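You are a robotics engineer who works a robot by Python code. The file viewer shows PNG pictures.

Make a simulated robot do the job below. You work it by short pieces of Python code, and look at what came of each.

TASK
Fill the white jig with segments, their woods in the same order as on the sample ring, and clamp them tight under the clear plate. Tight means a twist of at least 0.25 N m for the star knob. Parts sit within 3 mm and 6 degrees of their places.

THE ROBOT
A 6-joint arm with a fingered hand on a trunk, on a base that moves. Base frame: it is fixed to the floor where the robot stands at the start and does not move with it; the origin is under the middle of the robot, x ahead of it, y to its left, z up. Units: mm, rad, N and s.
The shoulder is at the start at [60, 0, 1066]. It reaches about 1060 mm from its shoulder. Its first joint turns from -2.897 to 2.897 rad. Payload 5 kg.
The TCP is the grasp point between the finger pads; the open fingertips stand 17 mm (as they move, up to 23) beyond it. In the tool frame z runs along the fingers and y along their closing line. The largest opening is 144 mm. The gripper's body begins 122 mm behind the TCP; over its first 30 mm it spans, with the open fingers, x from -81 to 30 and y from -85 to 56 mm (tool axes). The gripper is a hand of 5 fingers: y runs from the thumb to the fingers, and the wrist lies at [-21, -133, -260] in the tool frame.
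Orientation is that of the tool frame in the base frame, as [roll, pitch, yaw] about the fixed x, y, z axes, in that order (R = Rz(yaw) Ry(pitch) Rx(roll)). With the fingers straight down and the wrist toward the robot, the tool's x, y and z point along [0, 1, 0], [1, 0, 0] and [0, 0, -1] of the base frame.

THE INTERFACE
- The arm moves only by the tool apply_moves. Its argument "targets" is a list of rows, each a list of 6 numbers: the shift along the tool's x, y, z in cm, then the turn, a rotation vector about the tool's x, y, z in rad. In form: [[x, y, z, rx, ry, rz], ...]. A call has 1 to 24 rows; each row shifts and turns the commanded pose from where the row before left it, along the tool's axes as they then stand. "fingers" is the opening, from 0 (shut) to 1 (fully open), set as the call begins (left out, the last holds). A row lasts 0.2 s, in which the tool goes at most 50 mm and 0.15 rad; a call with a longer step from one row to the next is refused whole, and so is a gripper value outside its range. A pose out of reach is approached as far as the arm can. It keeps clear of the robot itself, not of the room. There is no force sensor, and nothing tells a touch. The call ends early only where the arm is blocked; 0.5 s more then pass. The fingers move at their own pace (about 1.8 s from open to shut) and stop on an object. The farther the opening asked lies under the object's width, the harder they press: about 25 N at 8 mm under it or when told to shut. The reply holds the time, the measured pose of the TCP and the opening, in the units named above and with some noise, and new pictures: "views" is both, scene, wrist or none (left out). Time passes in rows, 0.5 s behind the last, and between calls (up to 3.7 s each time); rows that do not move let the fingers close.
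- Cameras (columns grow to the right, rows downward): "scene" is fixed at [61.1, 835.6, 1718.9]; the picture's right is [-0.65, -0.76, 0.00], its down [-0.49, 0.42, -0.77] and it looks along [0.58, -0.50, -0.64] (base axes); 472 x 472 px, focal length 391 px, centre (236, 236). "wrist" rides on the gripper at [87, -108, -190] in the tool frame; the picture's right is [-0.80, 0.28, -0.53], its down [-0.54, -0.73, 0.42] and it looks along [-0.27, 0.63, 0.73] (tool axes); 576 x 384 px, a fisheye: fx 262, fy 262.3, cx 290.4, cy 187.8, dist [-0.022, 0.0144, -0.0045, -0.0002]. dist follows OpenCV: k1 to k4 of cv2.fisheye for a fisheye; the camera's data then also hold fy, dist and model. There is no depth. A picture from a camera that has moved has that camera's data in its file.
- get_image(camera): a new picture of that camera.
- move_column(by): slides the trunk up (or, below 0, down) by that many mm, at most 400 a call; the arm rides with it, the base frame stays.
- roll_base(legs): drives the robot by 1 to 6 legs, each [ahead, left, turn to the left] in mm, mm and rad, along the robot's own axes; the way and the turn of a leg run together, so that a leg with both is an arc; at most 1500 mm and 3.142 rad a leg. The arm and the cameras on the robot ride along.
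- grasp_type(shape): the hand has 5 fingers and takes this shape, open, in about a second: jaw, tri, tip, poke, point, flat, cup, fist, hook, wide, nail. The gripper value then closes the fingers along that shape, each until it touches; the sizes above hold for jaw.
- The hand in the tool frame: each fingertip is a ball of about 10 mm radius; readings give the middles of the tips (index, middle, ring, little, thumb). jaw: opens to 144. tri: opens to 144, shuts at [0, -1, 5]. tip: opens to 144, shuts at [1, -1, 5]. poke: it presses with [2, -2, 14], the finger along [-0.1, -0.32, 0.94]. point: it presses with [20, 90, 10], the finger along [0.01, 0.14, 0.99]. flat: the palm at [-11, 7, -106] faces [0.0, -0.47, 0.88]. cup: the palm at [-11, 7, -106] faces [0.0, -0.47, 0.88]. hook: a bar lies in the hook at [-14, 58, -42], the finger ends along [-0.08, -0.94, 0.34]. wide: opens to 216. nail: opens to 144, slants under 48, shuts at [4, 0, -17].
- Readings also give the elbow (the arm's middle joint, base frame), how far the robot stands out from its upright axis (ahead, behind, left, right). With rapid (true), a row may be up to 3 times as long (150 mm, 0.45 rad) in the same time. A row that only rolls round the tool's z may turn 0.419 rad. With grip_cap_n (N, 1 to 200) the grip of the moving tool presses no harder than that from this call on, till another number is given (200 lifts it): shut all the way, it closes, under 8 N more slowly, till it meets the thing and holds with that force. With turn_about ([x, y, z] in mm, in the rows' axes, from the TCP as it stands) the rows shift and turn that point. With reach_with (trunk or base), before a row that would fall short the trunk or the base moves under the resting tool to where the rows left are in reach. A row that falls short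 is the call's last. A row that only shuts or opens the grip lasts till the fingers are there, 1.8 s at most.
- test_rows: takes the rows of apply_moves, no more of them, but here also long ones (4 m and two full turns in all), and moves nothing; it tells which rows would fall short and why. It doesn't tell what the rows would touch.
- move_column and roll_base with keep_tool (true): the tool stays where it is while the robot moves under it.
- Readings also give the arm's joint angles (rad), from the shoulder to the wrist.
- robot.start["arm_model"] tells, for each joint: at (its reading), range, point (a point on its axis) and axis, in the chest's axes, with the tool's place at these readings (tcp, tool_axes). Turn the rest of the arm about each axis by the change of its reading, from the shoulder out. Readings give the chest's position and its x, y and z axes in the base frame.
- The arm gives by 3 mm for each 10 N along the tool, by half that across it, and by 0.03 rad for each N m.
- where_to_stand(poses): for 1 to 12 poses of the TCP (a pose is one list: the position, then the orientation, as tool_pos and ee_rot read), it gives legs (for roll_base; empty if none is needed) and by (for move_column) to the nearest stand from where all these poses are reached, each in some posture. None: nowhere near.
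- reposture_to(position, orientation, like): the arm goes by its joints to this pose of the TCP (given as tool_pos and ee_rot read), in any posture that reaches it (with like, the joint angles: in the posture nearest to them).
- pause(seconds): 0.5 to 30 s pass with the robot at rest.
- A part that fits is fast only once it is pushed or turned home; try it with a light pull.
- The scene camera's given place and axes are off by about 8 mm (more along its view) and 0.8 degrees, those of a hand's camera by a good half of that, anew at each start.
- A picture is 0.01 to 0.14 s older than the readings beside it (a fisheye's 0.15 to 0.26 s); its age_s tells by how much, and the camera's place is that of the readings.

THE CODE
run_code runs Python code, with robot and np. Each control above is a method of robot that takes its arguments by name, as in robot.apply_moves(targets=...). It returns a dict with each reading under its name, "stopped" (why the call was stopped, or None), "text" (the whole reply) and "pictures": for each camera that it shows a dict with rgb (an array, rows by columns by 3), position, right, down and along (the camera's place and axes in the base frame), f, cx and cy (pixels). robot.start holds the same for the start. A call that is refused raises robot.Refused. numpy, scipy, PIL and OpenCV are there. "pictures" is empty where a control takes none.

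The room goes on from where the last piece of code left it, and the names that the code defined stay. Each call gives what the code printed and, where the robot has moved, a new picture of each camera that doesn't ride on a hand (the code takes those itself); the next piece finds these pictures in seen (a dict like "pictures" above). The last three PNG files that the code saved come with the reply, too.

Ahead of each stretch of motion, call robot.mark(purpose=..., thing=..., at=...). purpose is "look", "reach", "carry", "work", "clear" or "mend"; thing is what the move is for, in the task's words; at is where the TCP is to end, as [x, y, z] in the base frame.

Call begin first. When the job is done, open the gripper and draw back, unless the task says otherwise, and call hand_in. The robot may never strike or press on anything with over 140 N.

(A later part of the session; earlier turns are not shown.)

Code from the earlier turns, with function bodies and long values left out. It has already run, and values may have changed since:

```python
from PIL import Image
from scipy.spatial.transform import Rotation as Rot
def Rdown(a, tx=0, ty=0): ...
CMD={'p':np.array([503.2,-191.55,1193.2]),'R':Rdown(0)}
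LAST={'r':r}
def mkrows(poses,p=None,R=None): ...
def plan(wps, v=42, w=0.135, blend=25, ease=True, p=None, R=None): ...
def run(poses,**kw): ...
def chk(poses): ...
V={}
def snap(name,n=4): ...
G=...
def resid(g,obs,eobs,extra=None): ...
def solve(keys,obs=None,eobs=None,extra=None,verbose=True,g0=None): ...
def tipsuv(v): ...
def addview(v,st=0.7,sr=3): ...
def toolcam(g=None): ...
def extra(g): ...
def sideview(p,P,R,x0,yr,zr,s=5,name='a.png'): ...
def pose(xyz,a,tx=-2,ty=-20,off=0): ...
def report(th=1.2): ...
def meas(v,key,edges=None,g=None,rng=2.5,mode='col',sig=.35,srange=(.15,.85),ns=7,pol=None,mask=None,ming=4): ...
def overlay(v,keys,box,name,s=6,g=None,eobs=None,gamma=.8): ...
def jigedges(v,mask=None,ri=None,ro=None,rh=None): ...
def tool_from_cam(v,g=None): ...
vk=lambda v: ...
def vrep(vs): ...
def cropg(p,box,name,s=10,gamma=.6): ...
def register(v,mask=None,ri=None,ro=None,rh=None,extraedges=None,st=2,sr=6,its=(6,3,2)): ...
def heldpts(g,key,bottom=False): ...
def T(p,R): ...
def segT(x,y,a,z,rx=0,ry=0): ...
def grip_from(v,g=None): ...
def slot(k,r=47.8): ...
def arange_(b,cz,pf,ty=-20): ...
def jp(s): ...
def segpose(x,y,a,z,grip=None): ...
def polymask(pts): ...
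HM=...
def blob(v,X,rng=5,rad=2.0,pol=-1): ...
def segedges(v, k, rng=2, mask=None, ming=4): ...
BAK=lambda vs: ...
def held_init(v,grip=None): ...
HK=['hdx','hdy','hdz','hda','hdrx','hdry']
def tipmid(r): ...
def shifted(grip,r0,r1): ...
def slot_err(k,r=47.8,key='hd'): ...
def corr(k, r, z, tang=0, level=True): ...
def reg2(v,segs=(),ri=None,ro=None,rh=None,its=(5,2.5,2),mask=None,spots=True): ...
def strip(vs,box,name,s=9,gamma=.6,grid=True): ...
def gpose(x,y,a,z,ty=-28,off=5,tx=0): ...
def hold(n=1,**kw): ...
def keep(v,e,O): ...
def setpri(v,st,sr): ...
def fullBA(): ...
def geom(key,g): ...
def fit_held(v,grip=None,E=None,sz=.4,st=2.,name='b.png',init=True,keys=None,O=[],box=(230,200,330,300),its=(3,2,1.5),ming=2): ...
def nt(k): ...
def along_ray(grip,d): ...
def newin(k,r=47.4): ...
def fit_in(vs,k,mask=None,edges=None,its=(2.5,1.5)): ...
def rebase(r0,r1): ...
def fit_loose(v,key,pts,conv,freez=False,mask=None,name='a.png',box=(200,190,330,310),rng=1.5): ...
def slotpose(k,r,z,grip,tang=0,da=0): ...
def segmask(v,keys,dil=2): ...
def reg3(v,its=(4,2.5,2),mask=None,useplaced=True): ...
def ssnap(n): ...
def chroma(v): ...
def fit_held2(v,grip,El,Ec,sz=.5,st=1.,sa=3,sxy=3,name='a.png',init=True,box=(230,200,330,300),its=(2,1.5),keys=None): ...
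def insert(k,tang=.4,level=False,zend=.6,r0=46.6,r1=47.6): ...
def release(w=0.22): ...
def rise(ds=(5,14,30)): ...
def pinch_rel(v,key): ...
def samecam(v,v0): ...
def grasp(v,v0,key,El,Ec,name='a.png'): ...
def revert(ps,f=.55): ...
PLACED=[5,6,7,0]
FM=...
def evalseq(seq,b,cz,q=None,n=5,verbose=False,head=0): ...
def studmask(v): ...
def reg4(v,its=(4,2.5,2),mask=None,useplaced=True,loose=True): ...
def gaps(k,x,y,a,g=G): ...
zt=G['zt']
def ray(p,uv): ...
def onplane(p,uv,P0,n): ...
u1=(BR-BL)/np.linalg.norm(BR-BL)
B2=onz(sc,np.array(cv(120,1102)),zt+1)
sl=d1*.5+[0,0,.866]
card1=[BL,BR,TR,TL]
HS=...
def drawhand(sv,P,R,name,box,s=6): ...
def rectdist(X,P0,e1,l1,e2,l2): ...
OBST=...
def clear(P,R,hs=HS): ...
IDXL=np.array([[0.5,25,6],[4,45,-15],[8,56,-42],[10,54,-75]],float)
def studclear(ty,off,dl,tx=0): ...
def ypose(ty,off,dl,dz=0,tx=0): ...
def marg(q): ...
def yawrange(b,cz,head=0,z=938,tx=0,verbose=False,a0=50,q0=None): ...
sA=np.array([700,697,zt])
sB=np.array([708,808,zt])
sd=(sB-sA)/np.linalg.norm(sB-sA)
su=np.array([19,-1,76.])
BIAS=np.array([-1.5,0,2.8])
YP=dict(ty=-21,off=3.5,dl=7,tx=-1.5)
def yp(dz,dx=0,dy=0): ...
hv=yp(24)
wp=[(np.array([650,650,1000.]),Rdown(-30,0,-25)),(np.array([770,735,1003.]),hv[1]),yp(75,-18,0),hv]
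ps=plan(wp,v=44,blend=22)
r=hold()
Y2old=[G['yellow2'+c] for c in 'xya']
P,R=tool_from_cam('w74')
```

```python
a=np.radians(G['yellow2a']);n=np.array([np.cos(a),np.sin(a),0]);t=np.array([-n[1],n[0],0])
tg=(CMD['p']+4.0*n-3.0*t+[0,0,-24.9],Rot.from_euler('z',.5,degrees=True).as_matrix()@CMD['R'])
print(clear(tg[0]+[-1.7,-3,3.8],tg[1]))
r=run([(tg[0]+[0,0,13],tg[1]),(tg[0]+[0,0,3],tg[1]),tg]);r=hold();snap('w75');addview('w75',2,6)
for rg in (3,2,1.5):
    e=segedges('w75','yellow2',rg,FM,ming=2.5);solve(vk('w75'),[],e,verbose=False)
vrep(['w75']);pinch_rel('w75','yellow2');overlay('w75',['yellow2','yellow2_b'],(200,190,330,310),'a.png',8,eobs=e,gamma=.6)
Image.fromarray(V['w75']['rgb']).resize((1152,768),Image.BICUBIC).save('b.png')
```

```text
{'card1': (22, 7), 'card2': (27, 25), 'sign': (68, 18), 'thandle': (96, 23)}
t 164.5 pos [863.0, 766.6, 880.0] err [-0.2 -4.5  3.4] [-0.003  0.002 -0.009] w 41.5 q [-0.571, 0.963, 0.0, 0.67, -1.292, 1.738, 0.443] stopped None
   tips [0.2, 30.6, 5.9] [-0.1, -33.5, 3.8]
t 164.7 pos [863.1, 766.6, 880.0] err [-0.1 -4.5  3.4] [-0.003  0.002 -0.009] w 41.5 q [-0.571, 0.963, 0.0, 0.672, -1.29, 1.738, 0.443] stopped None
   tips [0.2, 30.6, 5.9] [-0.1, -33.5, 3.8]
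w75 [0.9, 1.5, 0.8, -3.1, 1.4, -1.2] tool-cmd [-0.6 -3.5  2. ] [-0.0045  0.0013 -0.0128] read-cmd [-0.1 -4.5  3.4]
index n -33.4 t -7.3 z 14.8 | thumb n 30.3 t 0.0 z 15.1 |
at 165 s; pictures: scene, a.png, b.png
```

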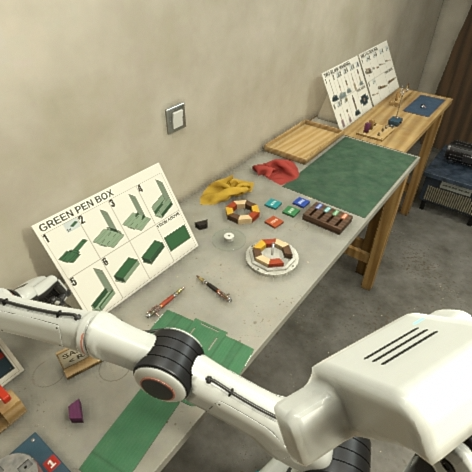

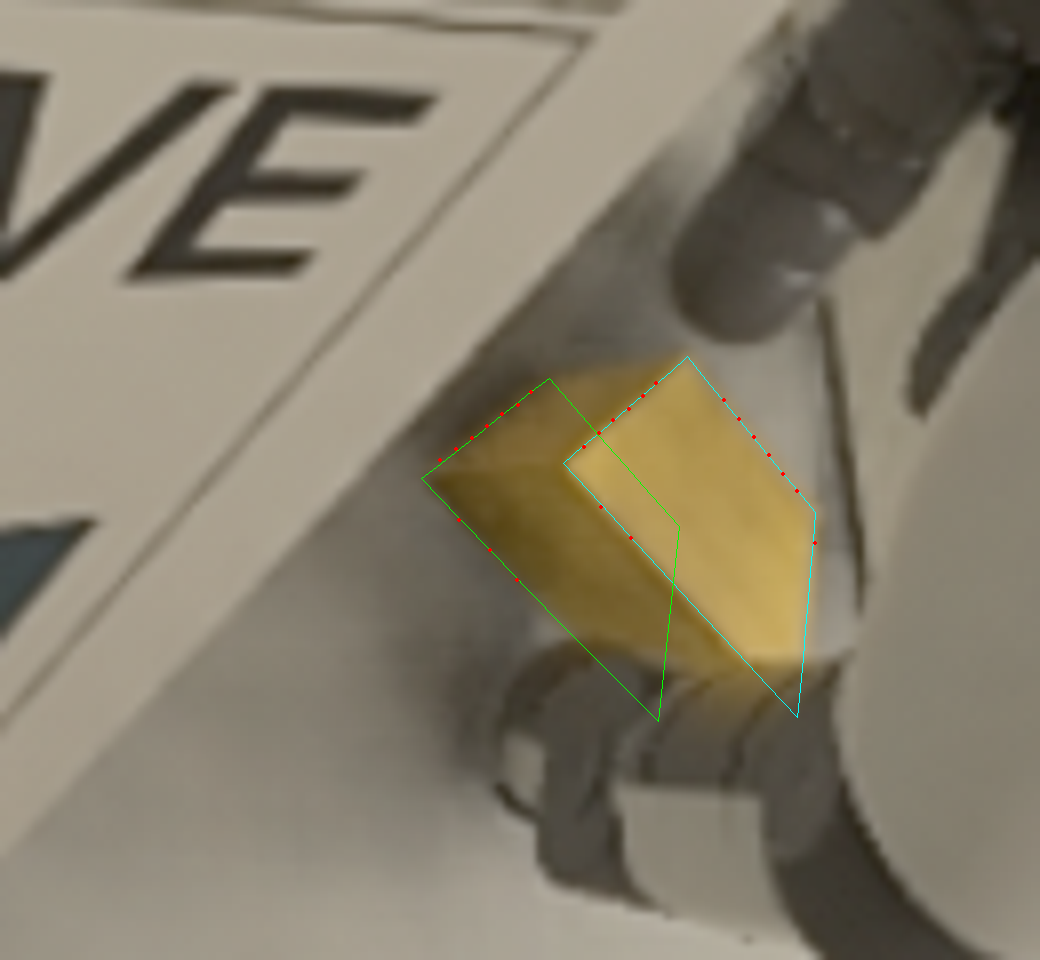

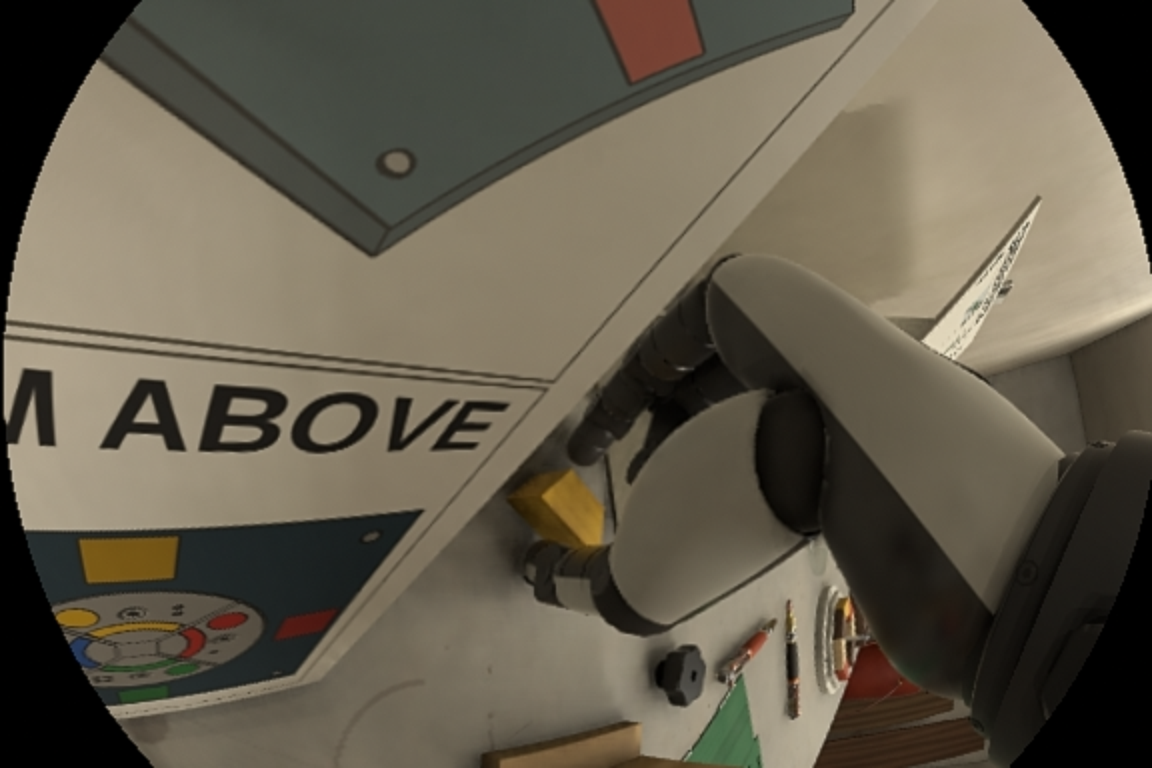

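```python
r=run([(CMD['p']+1.0*n+[0,0,2.0],CMD['R'])],fingers=0.24);r=hold();snap('w76');addview('w76',2,6)
for rg in (3,2,1.5):
    e=segedges('w76','yellow2',rg,FM,ming=2.5);solve(vk('w76'),[],e,verbose=False)
vrep(['w76']);pinch_rel('w76','yellow2');overlay('w76',['yellow2','yellow2_b'],(200,190,330,310),'b.png',8,eobs=e,gamma=.6)
G77=grasp('w77','w76','yellow2',{'hd':[(1,.5,.9),2,3],'hd_b':[(0,.05,.35),3],'hd_v03':[0,(2,.1,.6)]},{})
print([round(float(G[k]),1) for k in HK])
```

```text
t 165.5 pos [861.6, 767.2, 882.5] err [-0.7 -4.5  3.9] [-0.003  0.002 -0.009] w 35.2 q [-0.572, 0.96, 0.0, 0.672, -1.292, 1.742, 0.442] stopped None
   tips [0.3, 20.8, 3.7] [0.6, -21.4, 1.5]
t 166.2 pos [861.9, 767.4, 882.4] err [-0.4 -4.3  3.8] [-0.003  0.002 -0.009] w 34.8 q [-0.572, 0.963, 0.0, 0.667, -1.293, 1.744, 0.44] stopped None
   tips [-0.2, 26.4, 6.1] [0.1, -29.2, 4.9]
w76 [1.7, 0.4, -1.0, -3.2, 4.4, -1.2] tool-cmd [ 0.1 -3.3  5.6] [-0.0064  0.0008 -0.0118] read-cmd [-0.4 -4.3  3.8]
index n -28.8 t -6.8 z 20.2 | thumb n 26.5 t -0.7 z 19.7 | 
t 168.2 pos [861.6, 767.8, 883.9] err [-0.7 -3.9  5.3] [-0.004 -0.001 -0.01 ] w 18.6 q [-0.572, 0.958, 0.0, 0.675, -1.293, 1.742, 0.442] stopped None
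   tips [1.4, 17.9, 6.6] [0.3, -22.4, 3.5]
t 168.9 pos [861.7, 767.8, 883.8] err [-0.6 -3.9  5.2] [-0.003 -0.    -0.011] w 19.4 q [-0.572, 0.958, 0.0, 0.674, -1.293, 1.744, 0.442] stopped None
   tips [1.4, 17.9, 6.6] [-0.4, -22.5, 3.2]
rms 0.75 n 55 hdx=859.6(0.3) hdy=762.6(1.2) hdz=860.9(1.0) hda=150.1(0.6) hdrx=-0.6(0.8) hdry=-0.2(0.7)
[[ 0.06 -0.93 -0.36 -1.32]
 [-1.   -0.07  0.02 -0.36]
 [-0.04  0.35 -0.93 14.14]
 [ 0.    0.    0.    1.  ]] [ 0.5 -2.3  4.9]
[859.6, 762.6, 860.9, 150.1, -0.6, -0.2]
at 169 s; pictures: scene, b.png, a.png
```

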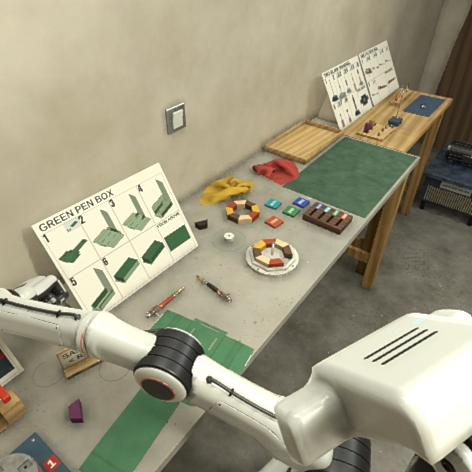

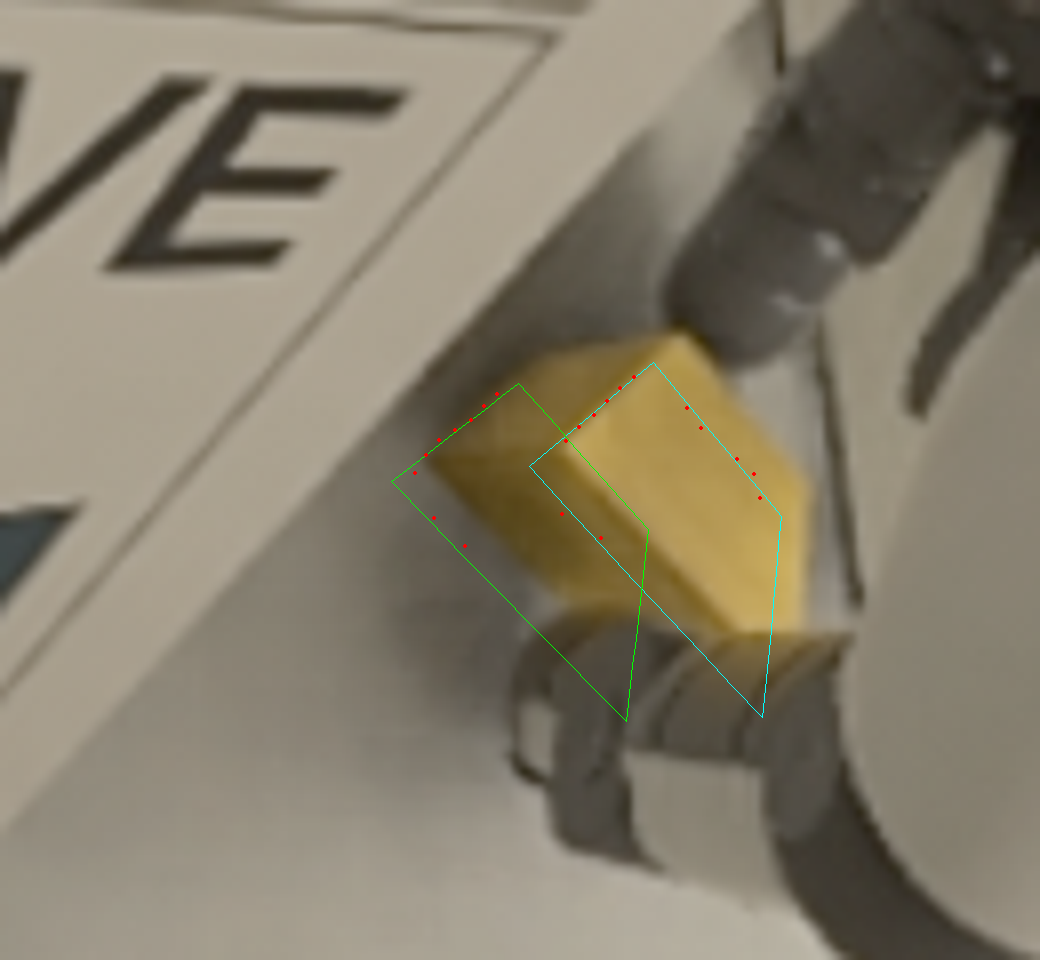

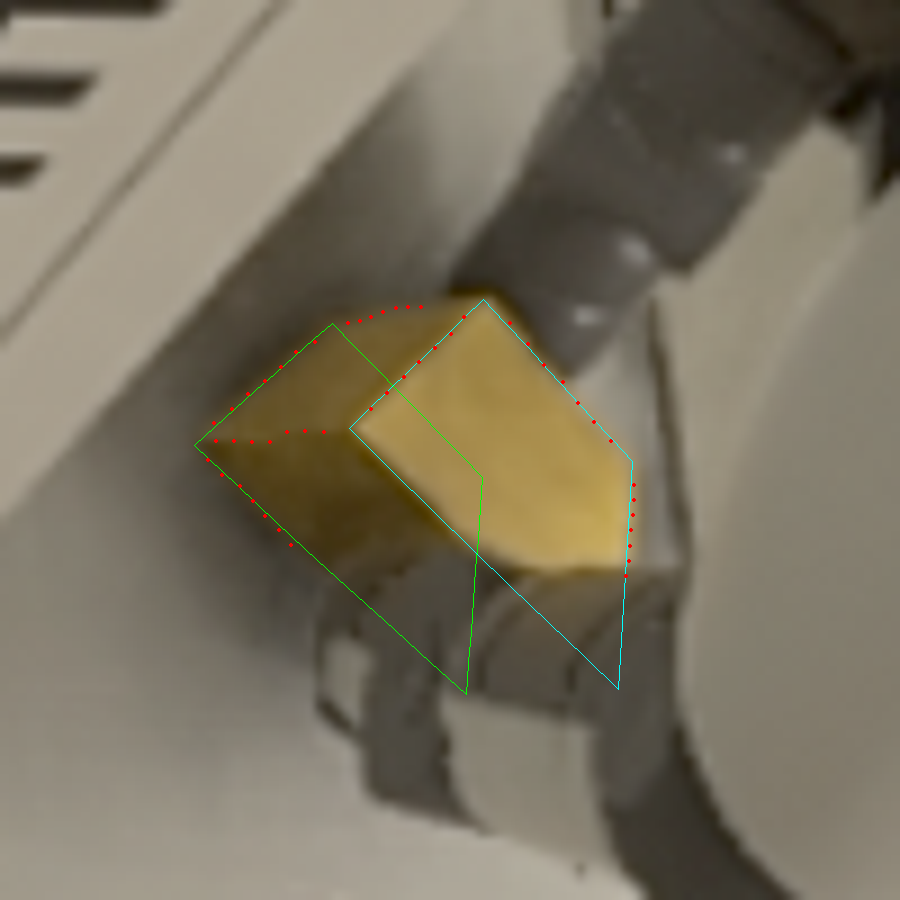

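```python
V['w77']['position']=np.array(V['w76']['position'])+np.array(V['w77']['r']['tool_pos'])-np.array(V['w76']['r']['tool_pos'])
for i in range(6): G['w77_%d'%i]=G['w75_%d'%i]
Mh=T(*tool_from_cam('w77'))@G77;print(Mh[:3,3]-[0,0,G['H']/2])
held_init('w77',G77);G['hdz']=zt;G['hdrx']=G['hdry']=0.
G77=fit_held2('w77',None,{'hd':[(0,.03,.3),(1,.5,.9),2,3],'hd_b':[(0,.05,.35),3],'hd_v03':[0,(2,.1,.6)]},{},init=False,its=(2.5,1.5,1.2),sz=1.);print(G77.round(2))
P,R=tool_from_cam('w77');r=LAST['r']
for i in (0,4):
    d=np.linalg.inv(G77)@np.r_[r['fingertips'][i],1];print(d[:3]+[0,0,G['H']/2])
```

```text
[859.03797467 762.33483268 859.80295274]
pred [859.0, 762.3, 859.8, 150.2, -0.4, -0.2]
rms 0.51 n 62 hdx=858.7(0.3) hdy=763.8(1.1) hdz=861.1(0.9) hda=150.0(0.5) hdrx=0.3(0.5) hdry=0.4(0.5)
[[ 0.05 -0.93 -0.36 -0.69]
 [-1.   -0.07  0.03 -1.24]
 [-0.06  0.36 -0.93 12.49]
 [ 0.    0.    0.    1.  ]]
[-18.63392951  -5.40528505  15.98442155]
[21.7447045  -2.13968894 18.40553649]
at 169 s; pictures: a.png
```

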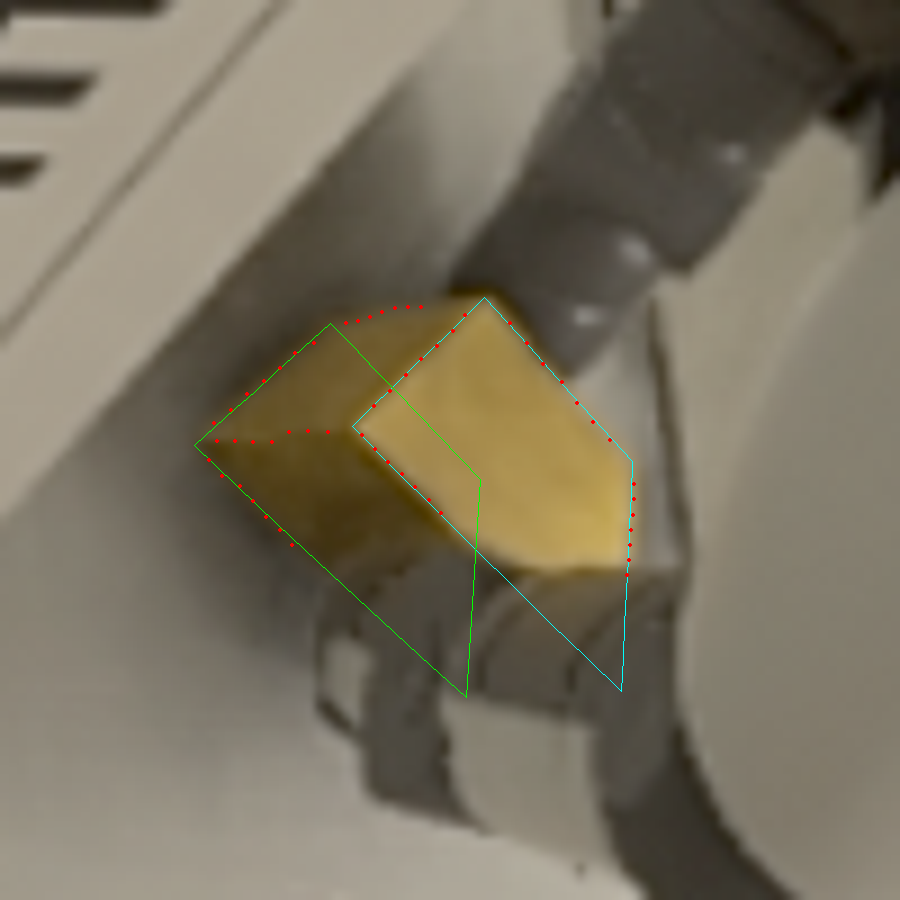

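```python
G['hdz']=860.0
G77=fit_held2('w77',None,{'hd':[(0,.03,.3),(1,.5,.9),2,3],'hd_b':[(0,.05,.35),3],'hd_v03':[0,(2,.1,.6)]},{},init=False,its=(1.5,1.2),sz=.2);print(G77.round(2))
print(studclear(-21,3.8,4))
BIAS=np.array([-.5,-.5,2.8])
hv=slotpose(4,51,899.5,G77,tang=-1)
p0=CMD['p'].copy();R0=CMD['R'].copy()
ps=[(p0+[0,0,8],R0)]
wp=[(p0+[-3,0,45],R0),(p0+[-45,-8,105],R0),(np.array([755,690,1005.]),Rdown(-20,-1.5,-21)),(np.array([650,260,965.]),Rdown(12,-1,-21)),slotpose(4,57,917,G77,tang=-4),hv]
ps+=plan(wp,p=ps[0][0],R=R0,v=46,blend=22);chk(ps)
HS2=HS+[([-1,-1,12],28)]
for p_,R_ in ps: print(p_.round(0),{k:v[0] for k,v in clear(p_+BIAS,R_,HS2).items()})
```

```text
rms 0.51 n 62 hdx=859.0(0.2) hdy=762.6(0.3) hdz=860.1(0.2) hda=150.2(0.5) hdrx=0.2(0.5) hdry=0.5(0.5)
[[ 0.05 -0.93 -0.36 -1.18]
 [-1.   -0.07  0.04 -0.5 ]
 [-0.06  0.36 -0.93 13.76]
 [ 0.    0.    0.    1.  ]]
(np.float64(2.4), np.float64(2.3))
rows 20 max dq 0.35 max err 0.0 min|q5| 0.61 end q [ 0.8   0.1   0.    1.88  0.56  0.76 -1.89]
[862. 772. 887.] {'card1': 27, 'card2': 30, 'sign': 69, 'thandle': 102}
[860. 772. 912.] {'card1': 35, 'card2': 45, 'sign': 69, 'thandle': 109}
[841. 768. 950.] {'card1': 35, 'card2': 77, 'sign': 66, 'thandle': 102}
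[814. 758. 983.] {'card1': 36, 'card2': 106, 'sign': 61, 'thandle': 105}
[786. 727. 994.] {'card1': 51, 'card2': 145, 'sign': 51, 'thandle': 123}
[ 759.  693. 1003.] {'card1': 79, 'card2': 186, 'sign': 41, 'thandle': 145}
[ 746.  652. 1001.] {'card1': 96, 'card2': 224, 'sign': 51, 'thandle': 157}
[735. 610. 998.] {'card1': 110, 'card2': 261, 'sign': 79, 'thandle': 179}
[725. 567. 994.] {'card1': 123, 'card2': 295, 'sign': 115, 'thandle': 210}
[715. 525. 990.] {'card1': 136, 'card2': 333, 'sign': 154, 'thandle': 248}
[704. 483. 986.] {'card1': 150, 'card2': 373, 'sign': 195, 'thandle': 289}
[694. 440. 982.] {'card1': 164, 'card2': 415, 'sign': 237, 'thandle': 334}
[684. 398. 978.] {'card1': 177, 'card2': 458, 'sign': 267, 'thandle': 381}
[673. 356. 974.] {'card1': 191, 'card2': 499, 'sign': 302, 'thandle': 430}
[663. 313. 970.] {'card1': 204, 'card2': 539, 'sign': 338, 'thandle': 479}
[653. 271. 966.] {'card1': 218, 'card2': 579, 'sign': 375, 'thandle': 530}
[646. 228. 958.] {'card1': 227, 'card2': 619, 'sign': 413, 'thandle': 575}
[641. 185. 948.] {'card1': 238, 'card2': 658, 'sign': 452, 'thandle': 619}
[638. 145. 936.] {'card1': 249, 'card2': 694, 'sign': 488, 'thandle': 661}
[642. 136. 920.] {'card1': 243, 'card2': 699, 'sign': 494, 'thandle': 666}
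at 169 s; pictures: a.png
```

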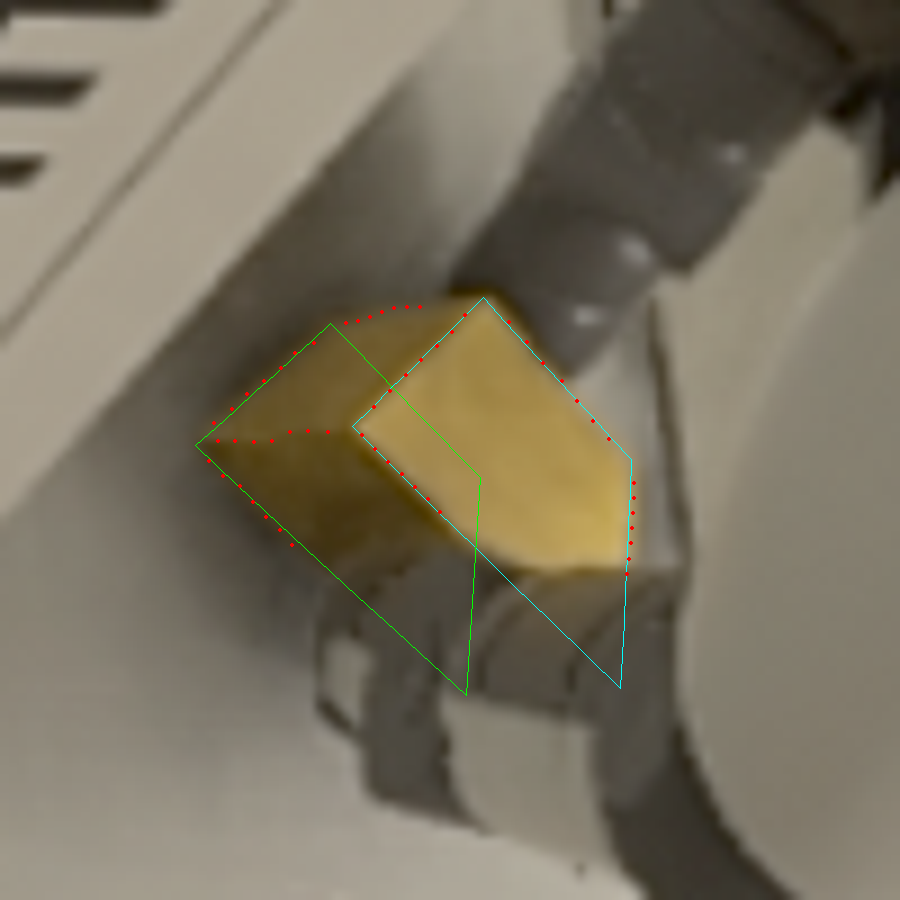

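```python
ps[-1]=(ps[-1][0]+[0,0,1],ps[-1][1])
robot.mark(purpose='carry',thing='yellow segment',at=[float(x) for x in slotpose(4,47.4,G['zf'],G77)[0]])
r=run(ps);r=hold();snap('w78');reg4('w78',its=(6,4,2.5,2));M=fit_held2('w78',G77,{'hd':[(0,.03,.3),(1,.5,.9),2,3],'hd_b':[(0,.05,.35),3],'hd_v03':[0,(2,.1,.6)]},{});slot_err(4,47.4);print([round(float(G[k]),1) for k in HK],np.array(r['tool_pos'])-CMD['p']);print(M.round(2))
overlay('w78',['hd','ri','ro','rh']+['in%d'%k for k in PLACED],(170,150,410,350),'b.png',4,gamma=.7)
```

```text
t 174.2 pos [635.6, 135.0, 925.8] err [-6.4 -1.3  5.1] [-0.006  0.001 -0.012] w 18.5 q [0.801, 0.079, 0.0, 1.894, 0.543, 0.757, -1.868] stopped None
   tips [1.4, 17.9, 6.6] [0.0, -22.3, 4.3]
t 174.9 pos [634.9, 136.0, 923.8] err [-7.1 -0.3  3.1] [ 0.002 -0.001 -0.007] w 20.2 q [0.806, 0.08, 0.0, 1.894, 0.553, 0.766, -1.885] stopped None
   tips [0.6, 19.5, 6.2] [0.0, -22.3, 4.3]
w78 rms 0.54 114 ['ptA', 'ptJ', 'ptB', 'hole', 'hole']
w78 [0.9, -1.1, 0.9, 0.1, 1.4, 0.6] tool-cmd [-5.5  1.6  3.8] [ 0.0026 -0.0039 -0.0085] read-cmd [-7.1 -0.3  3.1]
pred [638.1, 132.0, 901.5, -168.2, 0.1, -0.2]
rms 0.83 n 60 hdx=637.6(0.5) hdy=132.4(0.3) hdz=901.4(0.5) hda=-167.7(0.6) hdrx=-0.2(0.5) hdry=0.3(0.6)
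slot 4 radial 8.5 tang -4.7 yaw -0.1 above floor 27.8
[637.6, 132.4, 901.4, -167.7, -0.2, 0.3] [-7.14784412 -0.25915223  3.08370784]
[[ 0.04 -0.93 -0.36 -0.61]
 [-1.   -0.06  0.05 -0.9 ]
 [-0.06  0.36 -0.93 13.67]
 [ 0.    0.    0.    1.  ]]
at 175 s; pictures: scene, a.png, b.png
```

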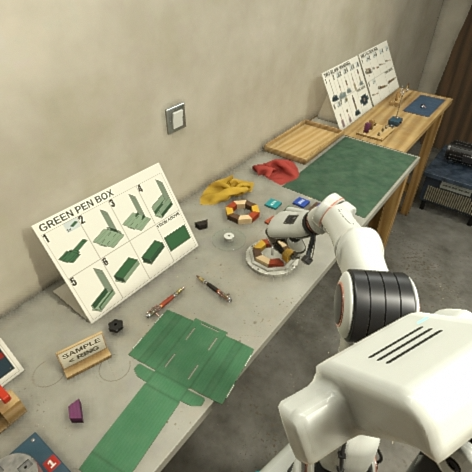

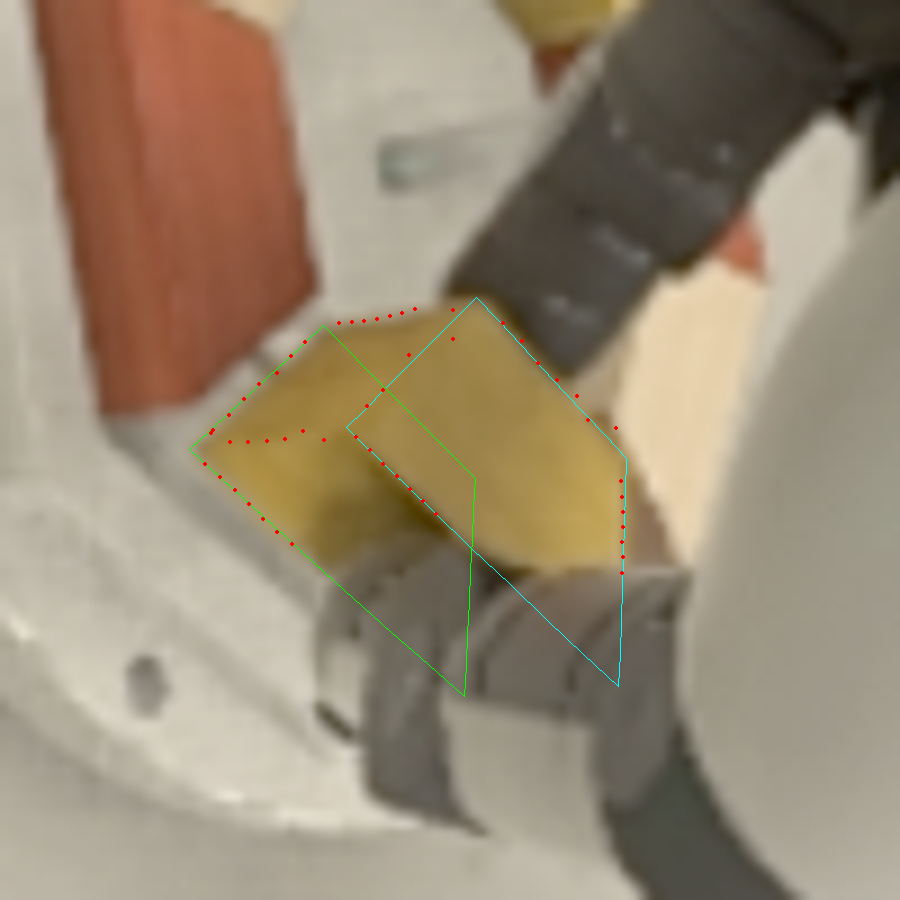

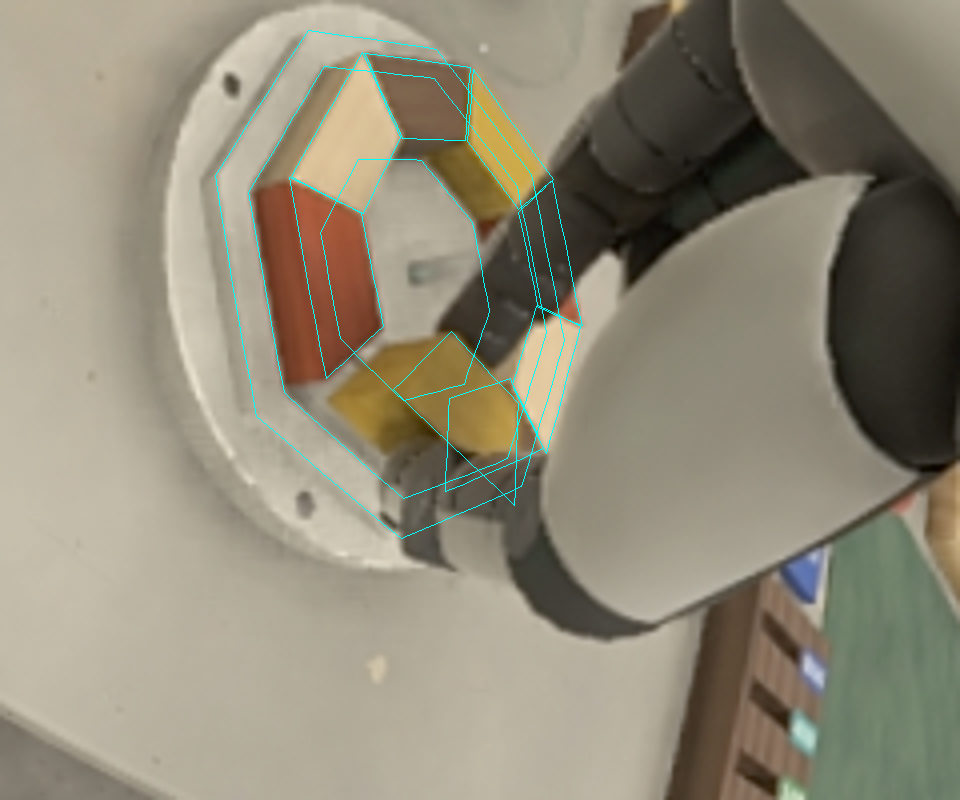

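```python
G78=M
print(gaps(4,*(np.array(slot(4,54))+np.r_[-1.1*nt(4)[1][:2],0])))
MEANERR=np.array([-6.8,-.7,3.8])
ps=revert([corr(4,54.5,899,tang=-1.1,level=False),corr(4,54.5,896.5,tang=-1.1,level=False),corr(4,54.5,890,tang=-1.1,level=False),corr(4,54,884,tang=-1.1,level=False)])
r=run(ps);r=hold();snap('w79');reg4('w79')
M=fit_held2('w79',G78,{'hd':[(0,.03,.3),2,(1,.5,.9)],'hd_b':[(0,.05,.35)]},{'hd':[3]});slot_err(4,47.4);print([round(float(G[k]),1) for k in HK],np.array(r['tool_pos'])-CMD['p']);print(M.round(2))
```

```text
[array([3.1, 3.2]), array([2.9, 3.4])]
t 176.2 pos [638.3, 132.0, 907.2] err [-6.2 -1.4  4.2] [ 0.002 -0.001 -0.008] w 20.2 q [0.805, 0.11, 0.0, 1.899, 0.593, 0.735, -1.915] stopped None
   tips [0.8, 17.2, 5.7] [0.0, -22.3, 4.3]
t 176.9 pos [637.8, 131.9, 907.5] err [-6.7 -1.5  4.5] [ 0.    -0.002 -0.008] w 19.2 q [0.808, 0.11, 0.0, 1.901, 0.597, 0.735, -1.922] stopped None
   tips [0.8, 17.2, 5.7] [0.0, -22.3, 4.3]
w79 rms 0.46 99 ['ptA', 'ptJ', 'ptB', 'hole', 'hole']
w79 [-0.1, -0.0, 0.2, -1.6, 1.3, 0.4] tool-cmd [-5.4  0.1  3.9] [-0.002  -0.0039 -0.0107] read-cmd [-6.7 -1.5  4.5]
pred [640.2, 128.1, 883.7, -167.8, -0.5, 0.3]
rms 0.73 n 41 hdx=639.9(0.5) hdy=128.0(0.5) hdz=883.8(0.5) hda=-165.8(1.0) hdrx=0.6(0.7) hdry=0.8(0.6)
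slot 4 radial 7.2 tang 0.2 yaw 1.9 above floor 10.2
[639.9, 128.0, 883.8, -165.8, 0.6, 0.8] [-6.68272909 -1.53175471  4.52807433]
[[ 0.   -0.93 -0.38 -0.65]
 [-1.   -0.02  0.05 -1.18]
 [-0.05  0.38 -0.92 13.6 ]
 [ 0.    0.    0.    1.  ]]
at 177 s; pictures: scene, a.png
```

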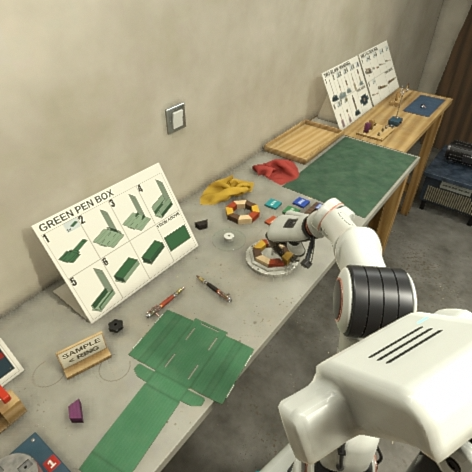

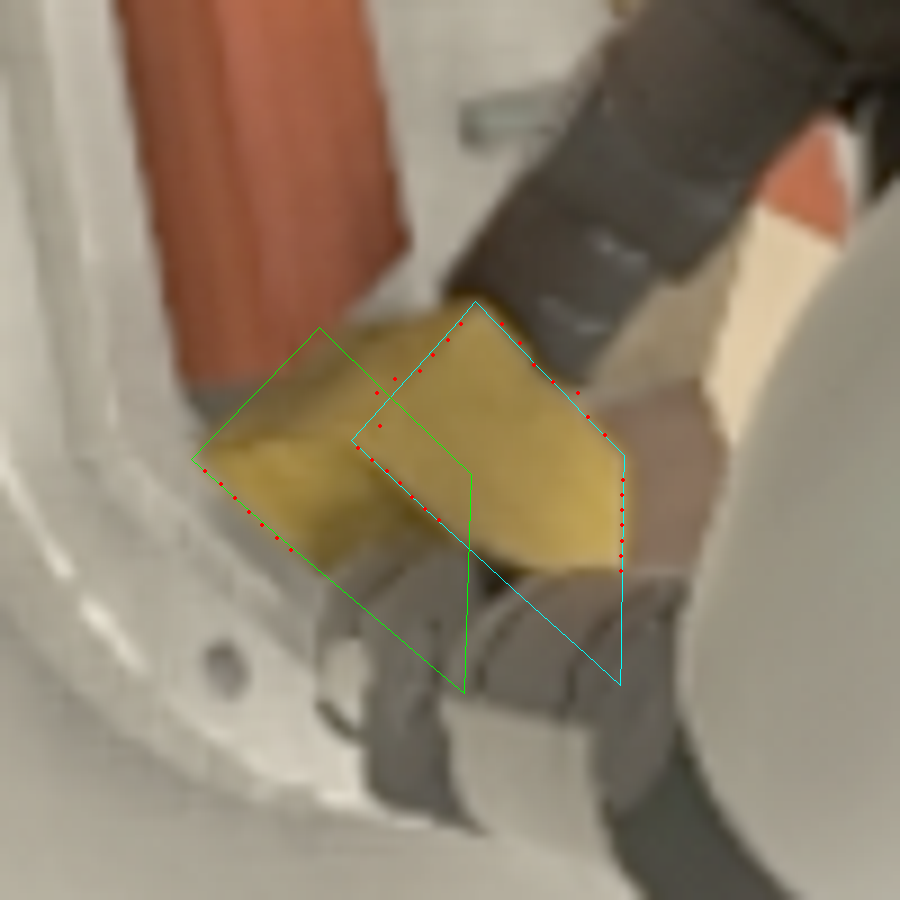

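```python
G79=M;G['hda']=-167.0
ps=[corr(4,51,883.5,tang=-.9,level=False),corr(4,48.5,883,tang=-.9,level=False),corr(4,47.2,882.6,tang=-.9,level=False)]
r=run(ps);r=hold();snap('w80');reg4('w80')
EY={'hd':[(0,.03,.3),2,(1,.5,.9)],'hd_b':[(0,.05,.35)]}
M=fit_held2('w80',G78,EY,{'hd':[3]},st=.4,sa=1.5);slot_err(4,47.4);print([round(float(G[k]),1) for k in HK],np.array(r['tool_pos'])-CMD['p']);print(M.round(2))
overlay('w80',['hd','ri','ro','rh']+['in%d'%k for k in PLACED],(170,150,410,350),'b.png',4,gamma=.7)
```

```text
t 178.0 pos [645.8, 134.5, 906.5] err [-5.7 -1.5  4.7] [-0.003  0.002 -0.006] w 19.2 q [0.787, 0.119, 0.0, 1.894, 0.586, 0.712, -1.88] stopped None
   tips [0.8, 17.2, 5.7] [0.0, -22.3, 4.3]
t 178.4 pos [645.8, 134.6, 906.5] err [-5.7 -1.4  4.7] [ 0.    -0.003 -0.007] w 19.3 q [0.787, 0.119, 0.0, 1.894, 0.588, 0.712, -1.881] stopped None
   tips [0.8, 17.2, 5.7] [0.0, -22.3, 4.3]
w80 rms 0.64 99 ['ptA', 'ptJ', 'ptB', 'hole', 'hole']
w80 [0.1, 0.8, 0.0, 1.6, 5.7, 0.1] tool-cmd [-4.4  0.3  4.1] [ 0.     -0.0066 -0.0054] read-cmd [-5.7 -1.4  4.7]
pred [648.3, 130.9, 882.8, -168.2, -0.3, 0.2]
rms 0.73 n 41 hdx=647.5(0.7) hdy=130.1(0.6) hdz=883.4(0.6) hda=-164.6(0.9) hdrx=-1.0(0.5) hdry=-0.5(0.5)
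slot 4 radial -0.6 tang -0.3 yaw 3.1 above floor 9.8
[647.5, 130.1, 883.4, -164.6, -1.0, -0.5] [-5.73681515 -1.38886928  4.73480057]
[[-0.02 -0.94 -0.34 -1.34]
 [-1.    0.    0.04 -1.83]
 [-0.03  0.34 -0.94 13.24]
 [ 0.    0.    0.    1.  ]]
at 178 s; pictures: scene, a.png, b.png
```

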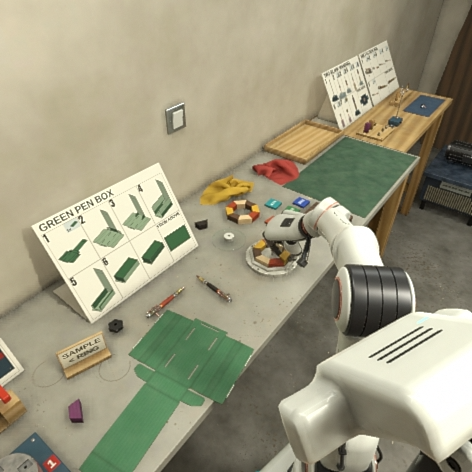

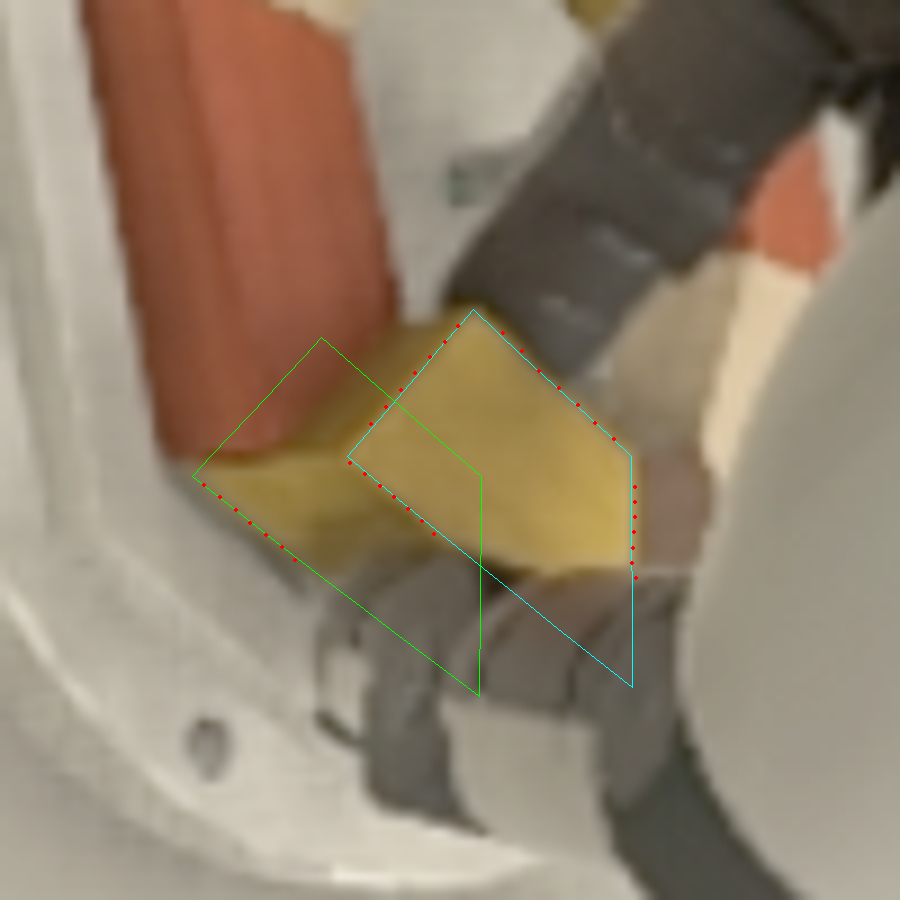

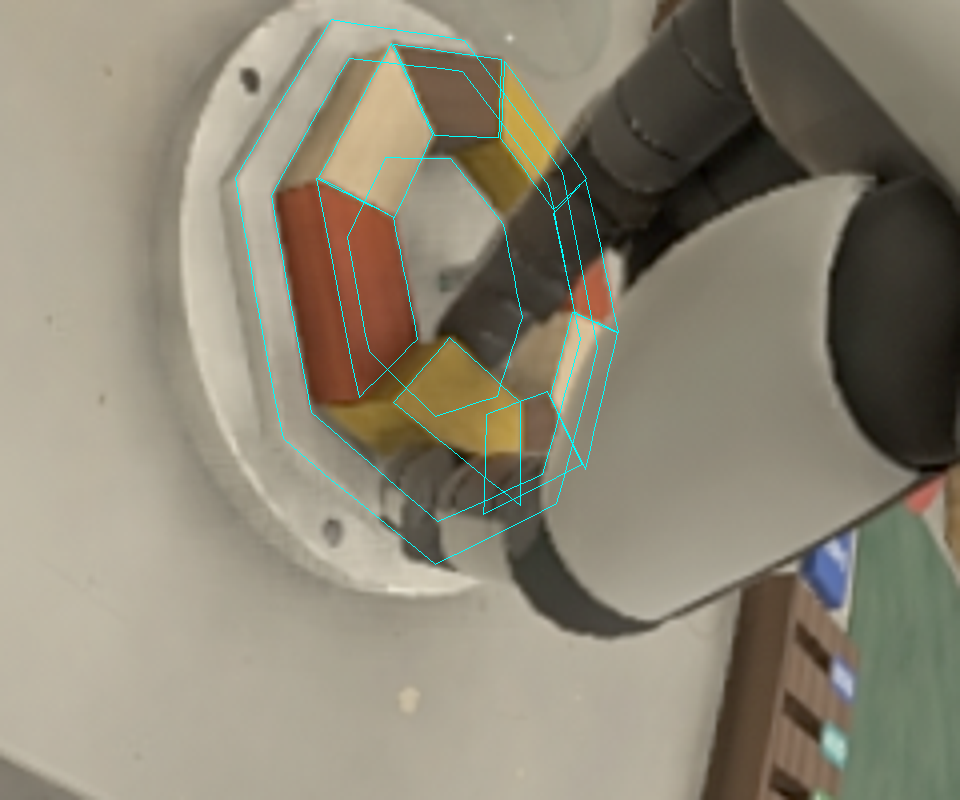

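```python
M=fit_held2('w80',M,EY,{'hd':[3]},st=1,sa=3,sz=.4);slot_err(4,47.4);print([round(float(G[k]),1) for k in HK]);print(M.round(2));G80=M
for k in (3,2,5,6): fit_in(['w80'],k,mask=HM|segmask('w80',['hd']))
Pc,Rc=tool_from_cam('w80');EB=Pc-CMD['p'];ER=Rc@CMD['R'].T
def studc(P,R,L=IDXL):
    best=99
    for i in range(3):
        for s in np.linspace(0,1,12):
            X=P+R@(L[i]*(1-s)+L[i+1]*s);d=X-[G['jx'],G['jy'],min(X[2],G['zs'])];best=min(best,np.linalg.norm(d)-14)
    return round(best,1)
IDXC=np.array([[0.8,18,6],[4,40,-14],[8,53,-41],[10,53,-75]],float)
for v in ('w53','w61','w71','w44'): print(v,studc(*tool_from_cam(v)),studc(*tool_from_cam(v),IDXC))
P_,R_=corr(4,47.4,G['zf']+1.5,tang=-.8,level=False);print('planned',studc(P_+EB,ER@R_),studc(P_+EB,ER@R_,IDXC))
r=LAST['r']
for i in (0,4):
    d=np.linalg.inv(G80)@np.r_[r['fingertips'][i],1];print(d[:3]+[0,0,G['H']/2])
```

```text
pred [647.5, 130.1, 883.4, -164.6, -1.0, -0.5]
rms 0.3 n 41 hdx=647.5(0.4) hdy=130.1(0.4) hdz=883.5(0.4) hda=-164.7(0.8) hdrx=-1.6(0.6) hdry=-1.3(0.6)
slot 4 radial -0.7 tang -0.3 yaw 3.0 above floor 9.9
[647.5, 130.1, 883.5, -164.7, -1.6, -1.3]
[[-1.000e-02 -9.400e-01 -3.300e-01 -1.380e+00]
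 [-1.000e+00  0.000e+00  3.000e-02 -1.800e+00]
 [-2.000e-02  3.300e-01 -9.400e-01  1.313e+01]
 [ 0.000e+00  0.000e+00  0.000e+00  1.000e+00]]
rms 0.40 n 19 slot 3 radial 0.7 tang -1.8 yaw 1.0 above floor 0.0
rms 0.26 n 28 slot 2 radial 1.1 tang -0.8 yaw 0.3 above floor 0.0
Traceback (most recent call last):
  File "code49", line 12, in fit_in
    s=solve([key+'x',key+'y',key+'a'],[],e,verbose=False)
  File "code11", line 56, in solve
    s=least_squares(f,[g0[k] for k in keys],loss='soft_l1',f_scale=1.5,diff_step=None,x_scale=1.0,max_nfev=30)
  File "code11", line 55, in f
    return np.r_[resid(g,obs,eobs,extra),[(g[k]-PRI[k][0])/PRI[k][1] for k in pk]]
                 ~~~~~^^^^^^^^^^^^^^^^^^
  File "code11", line 49, in resid
    return np.concatenate(out)
           ~~~~~~~~~~~~~~^^^^^
ValueError: need at least one array to concatenate
at 178 s; pictures: a.png
```

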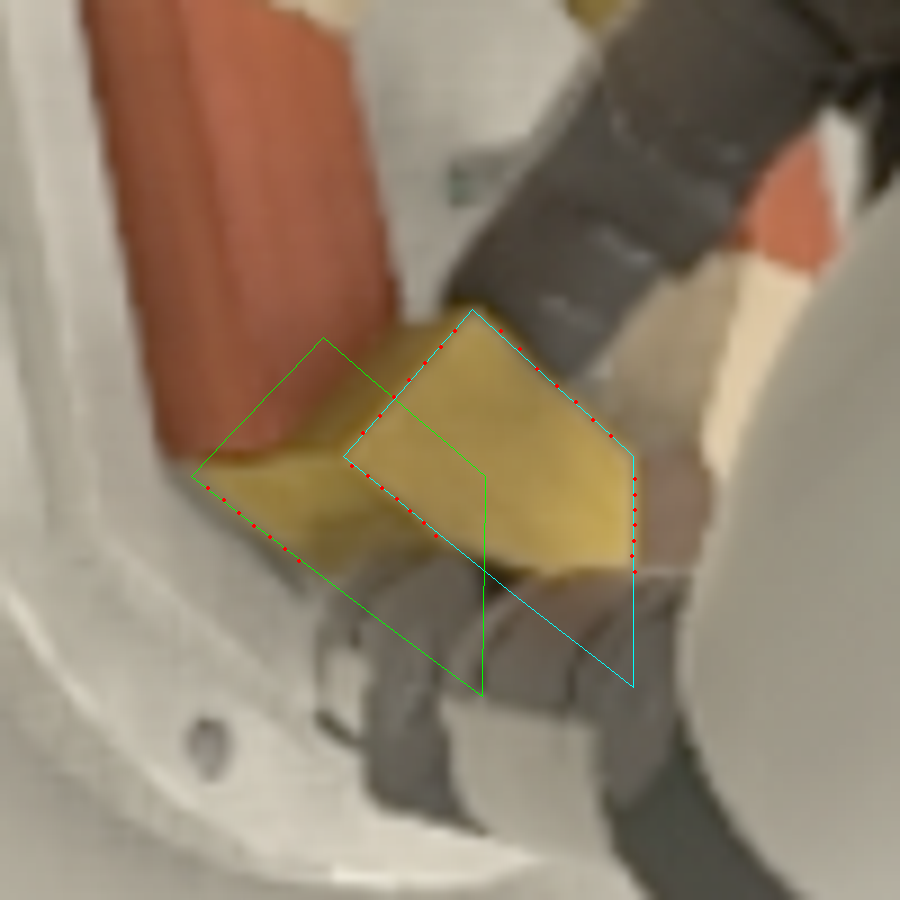

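```python
Pc,Rc=tool_from_cam('w80');EB=Pc-CMD['p'];ER=Rc@CMD['R'].T
def studc(P,R,L=IDXL):
    best=99
    for i in range(3):
        for s in np.linspace(0,1,12):
            X=P+R@(L[i]*(1-s)+L[i+1]*s);d=X-[G['jx'],G['jy'],min(X[2],G['zs'])];best=min(best,np.linalg.norm(d)-14)
    return round(best,1)
IDXC=np.array([[0.8,18,6],[4,40,-14],[8,53,-41],[10,53,-75]],float)
for v in ('w53','w61','w71','w80','w8','w9','w10','w11'): print(v,studc(*tool_from_cam(v)),studc(*tool_from_cam(v),IDXC),V[v]['r'].get('fingertips',[0])[0])
for da in (0,1.5):
    g=G['hda'];G['hda']=g-da
    P_,R_=corr(4,47.4,G['zf']+1.5,tang=-.8,level=False);G['hda']=g;print('planned',da,studc(P_+EB,ER@R_),studc(P_+EB,ER@R_,IDXC))
r=LAST['r']
for i in (0,4):
    d=np.linalg.inv(G80)@np.r_[r['fingertips'][i],1];print(d[:3]+[0,0,G['H']/2])
print([round(G['in5'+c],1) for c in 'xya'])
```

```text
w53 2.3 5.1 [1.5, 23.5, 6.0]
w61 1.4 3.9 [1.2, 18.7, 3.5]
w71 3.7 6.2 [0.4, 26.0, 6.2]
w80 2.0 4.3 [0.8, 17.2, 5.7]
w8 -3.9 -1.9 [1.2, 17.4, 5.6]
w9 -2.5 -0.4 [0.2, 20.7, 5.4]
w10 -1.9 0.3 [1.2, 22.8, 4.7]
w11 48.5 51.1 [0.3, 25.3, 6.3]
planned 0 0.5 2.7
planned 1.5 1.7 3.9
[-18.83995381  -4.46754098  17.40306377]
[20.68956848 -4.31892627 17.89781762]
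[np.float64(667.2), np.float64(100.7), np.float64(238.3)]
at 178 s; pictures: none, as the robot has not moved
```

```python
G['hda']-=1.3
ps=[corr(4,46.7,G['zf']+7.5,tang=-.8,level=False),corr(4,46.8,G['zf']+5,tang=-.8,level=False),corr(4,47.5,G['zf']+3.4,tang=-.9,level=False),corr(4,47.6,G['zf']+1.5,tang=-.9,level=False)]
r=run(ps);r=hold();snap('w81');reg4('w81')
M=fit_held2('w81',G80,{'hd':[(0,.03,.3),2,(1,.5,.9)]},{'hd':[3]});slot_err(4,47.4);print([round(float(G[k]),1) for k in HK],np.array(r['tool_pos'])-CMD['p']);print(M.round(2));print(studc(*tool_from_cam('w81')))
```

```text
t 179.7 pos [644.7, 136.5, 896.6] err [-6.   0.2  3.2] [0.001 0.    0.   ] w 19.8 q [0.782, 0.119, 0.0, 1.916, 0.607, 0.672, -1.862] stopped None
   tips [0.2, 19.4, 6.1] [0.0, -22.3, 4.3]
t 180.4 pos [644.5, 136.6, 896.9] err [-6.2  0.3  3.5] [ 0.002 -0.    -0.002] w 19.1 q [0.782, 0.119, 0.0, 1.916, 0.606, 0.67, -1.862] stopped None
   tips [1.4, 17.7, 6.0] [0.0, -22.3, 4.3]
w81 rms 0.52 95 ['ptA', 'ptJ', 'ptB', 'hole']
w81 [0.1, -0.3, 0.5, -0.4, -1.4, 1.1] tool-cmd [-4.6  0.5  3.6] [ 0.0019 -0.0006 -0.0037] read-cmd [-6.2  0.3  3.5]
pred [646.2, 130.6, 874.6, -166.3, -1.5, -0.9]
rms 0.3 n 34 hdx=646.9(0.5) hdy=130.5(0.5) hdz=874.6(0.5) hda=-167.1(1.0) hdrx=-0.8(0.6) hdry=-0.5(0.8)
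slot 4 radial -0.2 tang -0.8 yaw 0.5 above floor 1.0
[646.9, 130.5, 874.6, -167.1, -0.8, -0.5] [-6.24139921  0.32210103  3.53450921]
[[ 0.000e+00 -9.400e-01 -3.500e-01 -1.630e+00]
 [-1.000e+00 -1.000e-02  3.000e-02 -1.140e+00]
 [-3.000e-02  3.500e-01 -9.400e-01  1.329e+01]
 [ 0.000e+00  0.000e+00  0.000e+00  1.000e+00]]
2.0
at 180 s; pictures: scene, a.png
```

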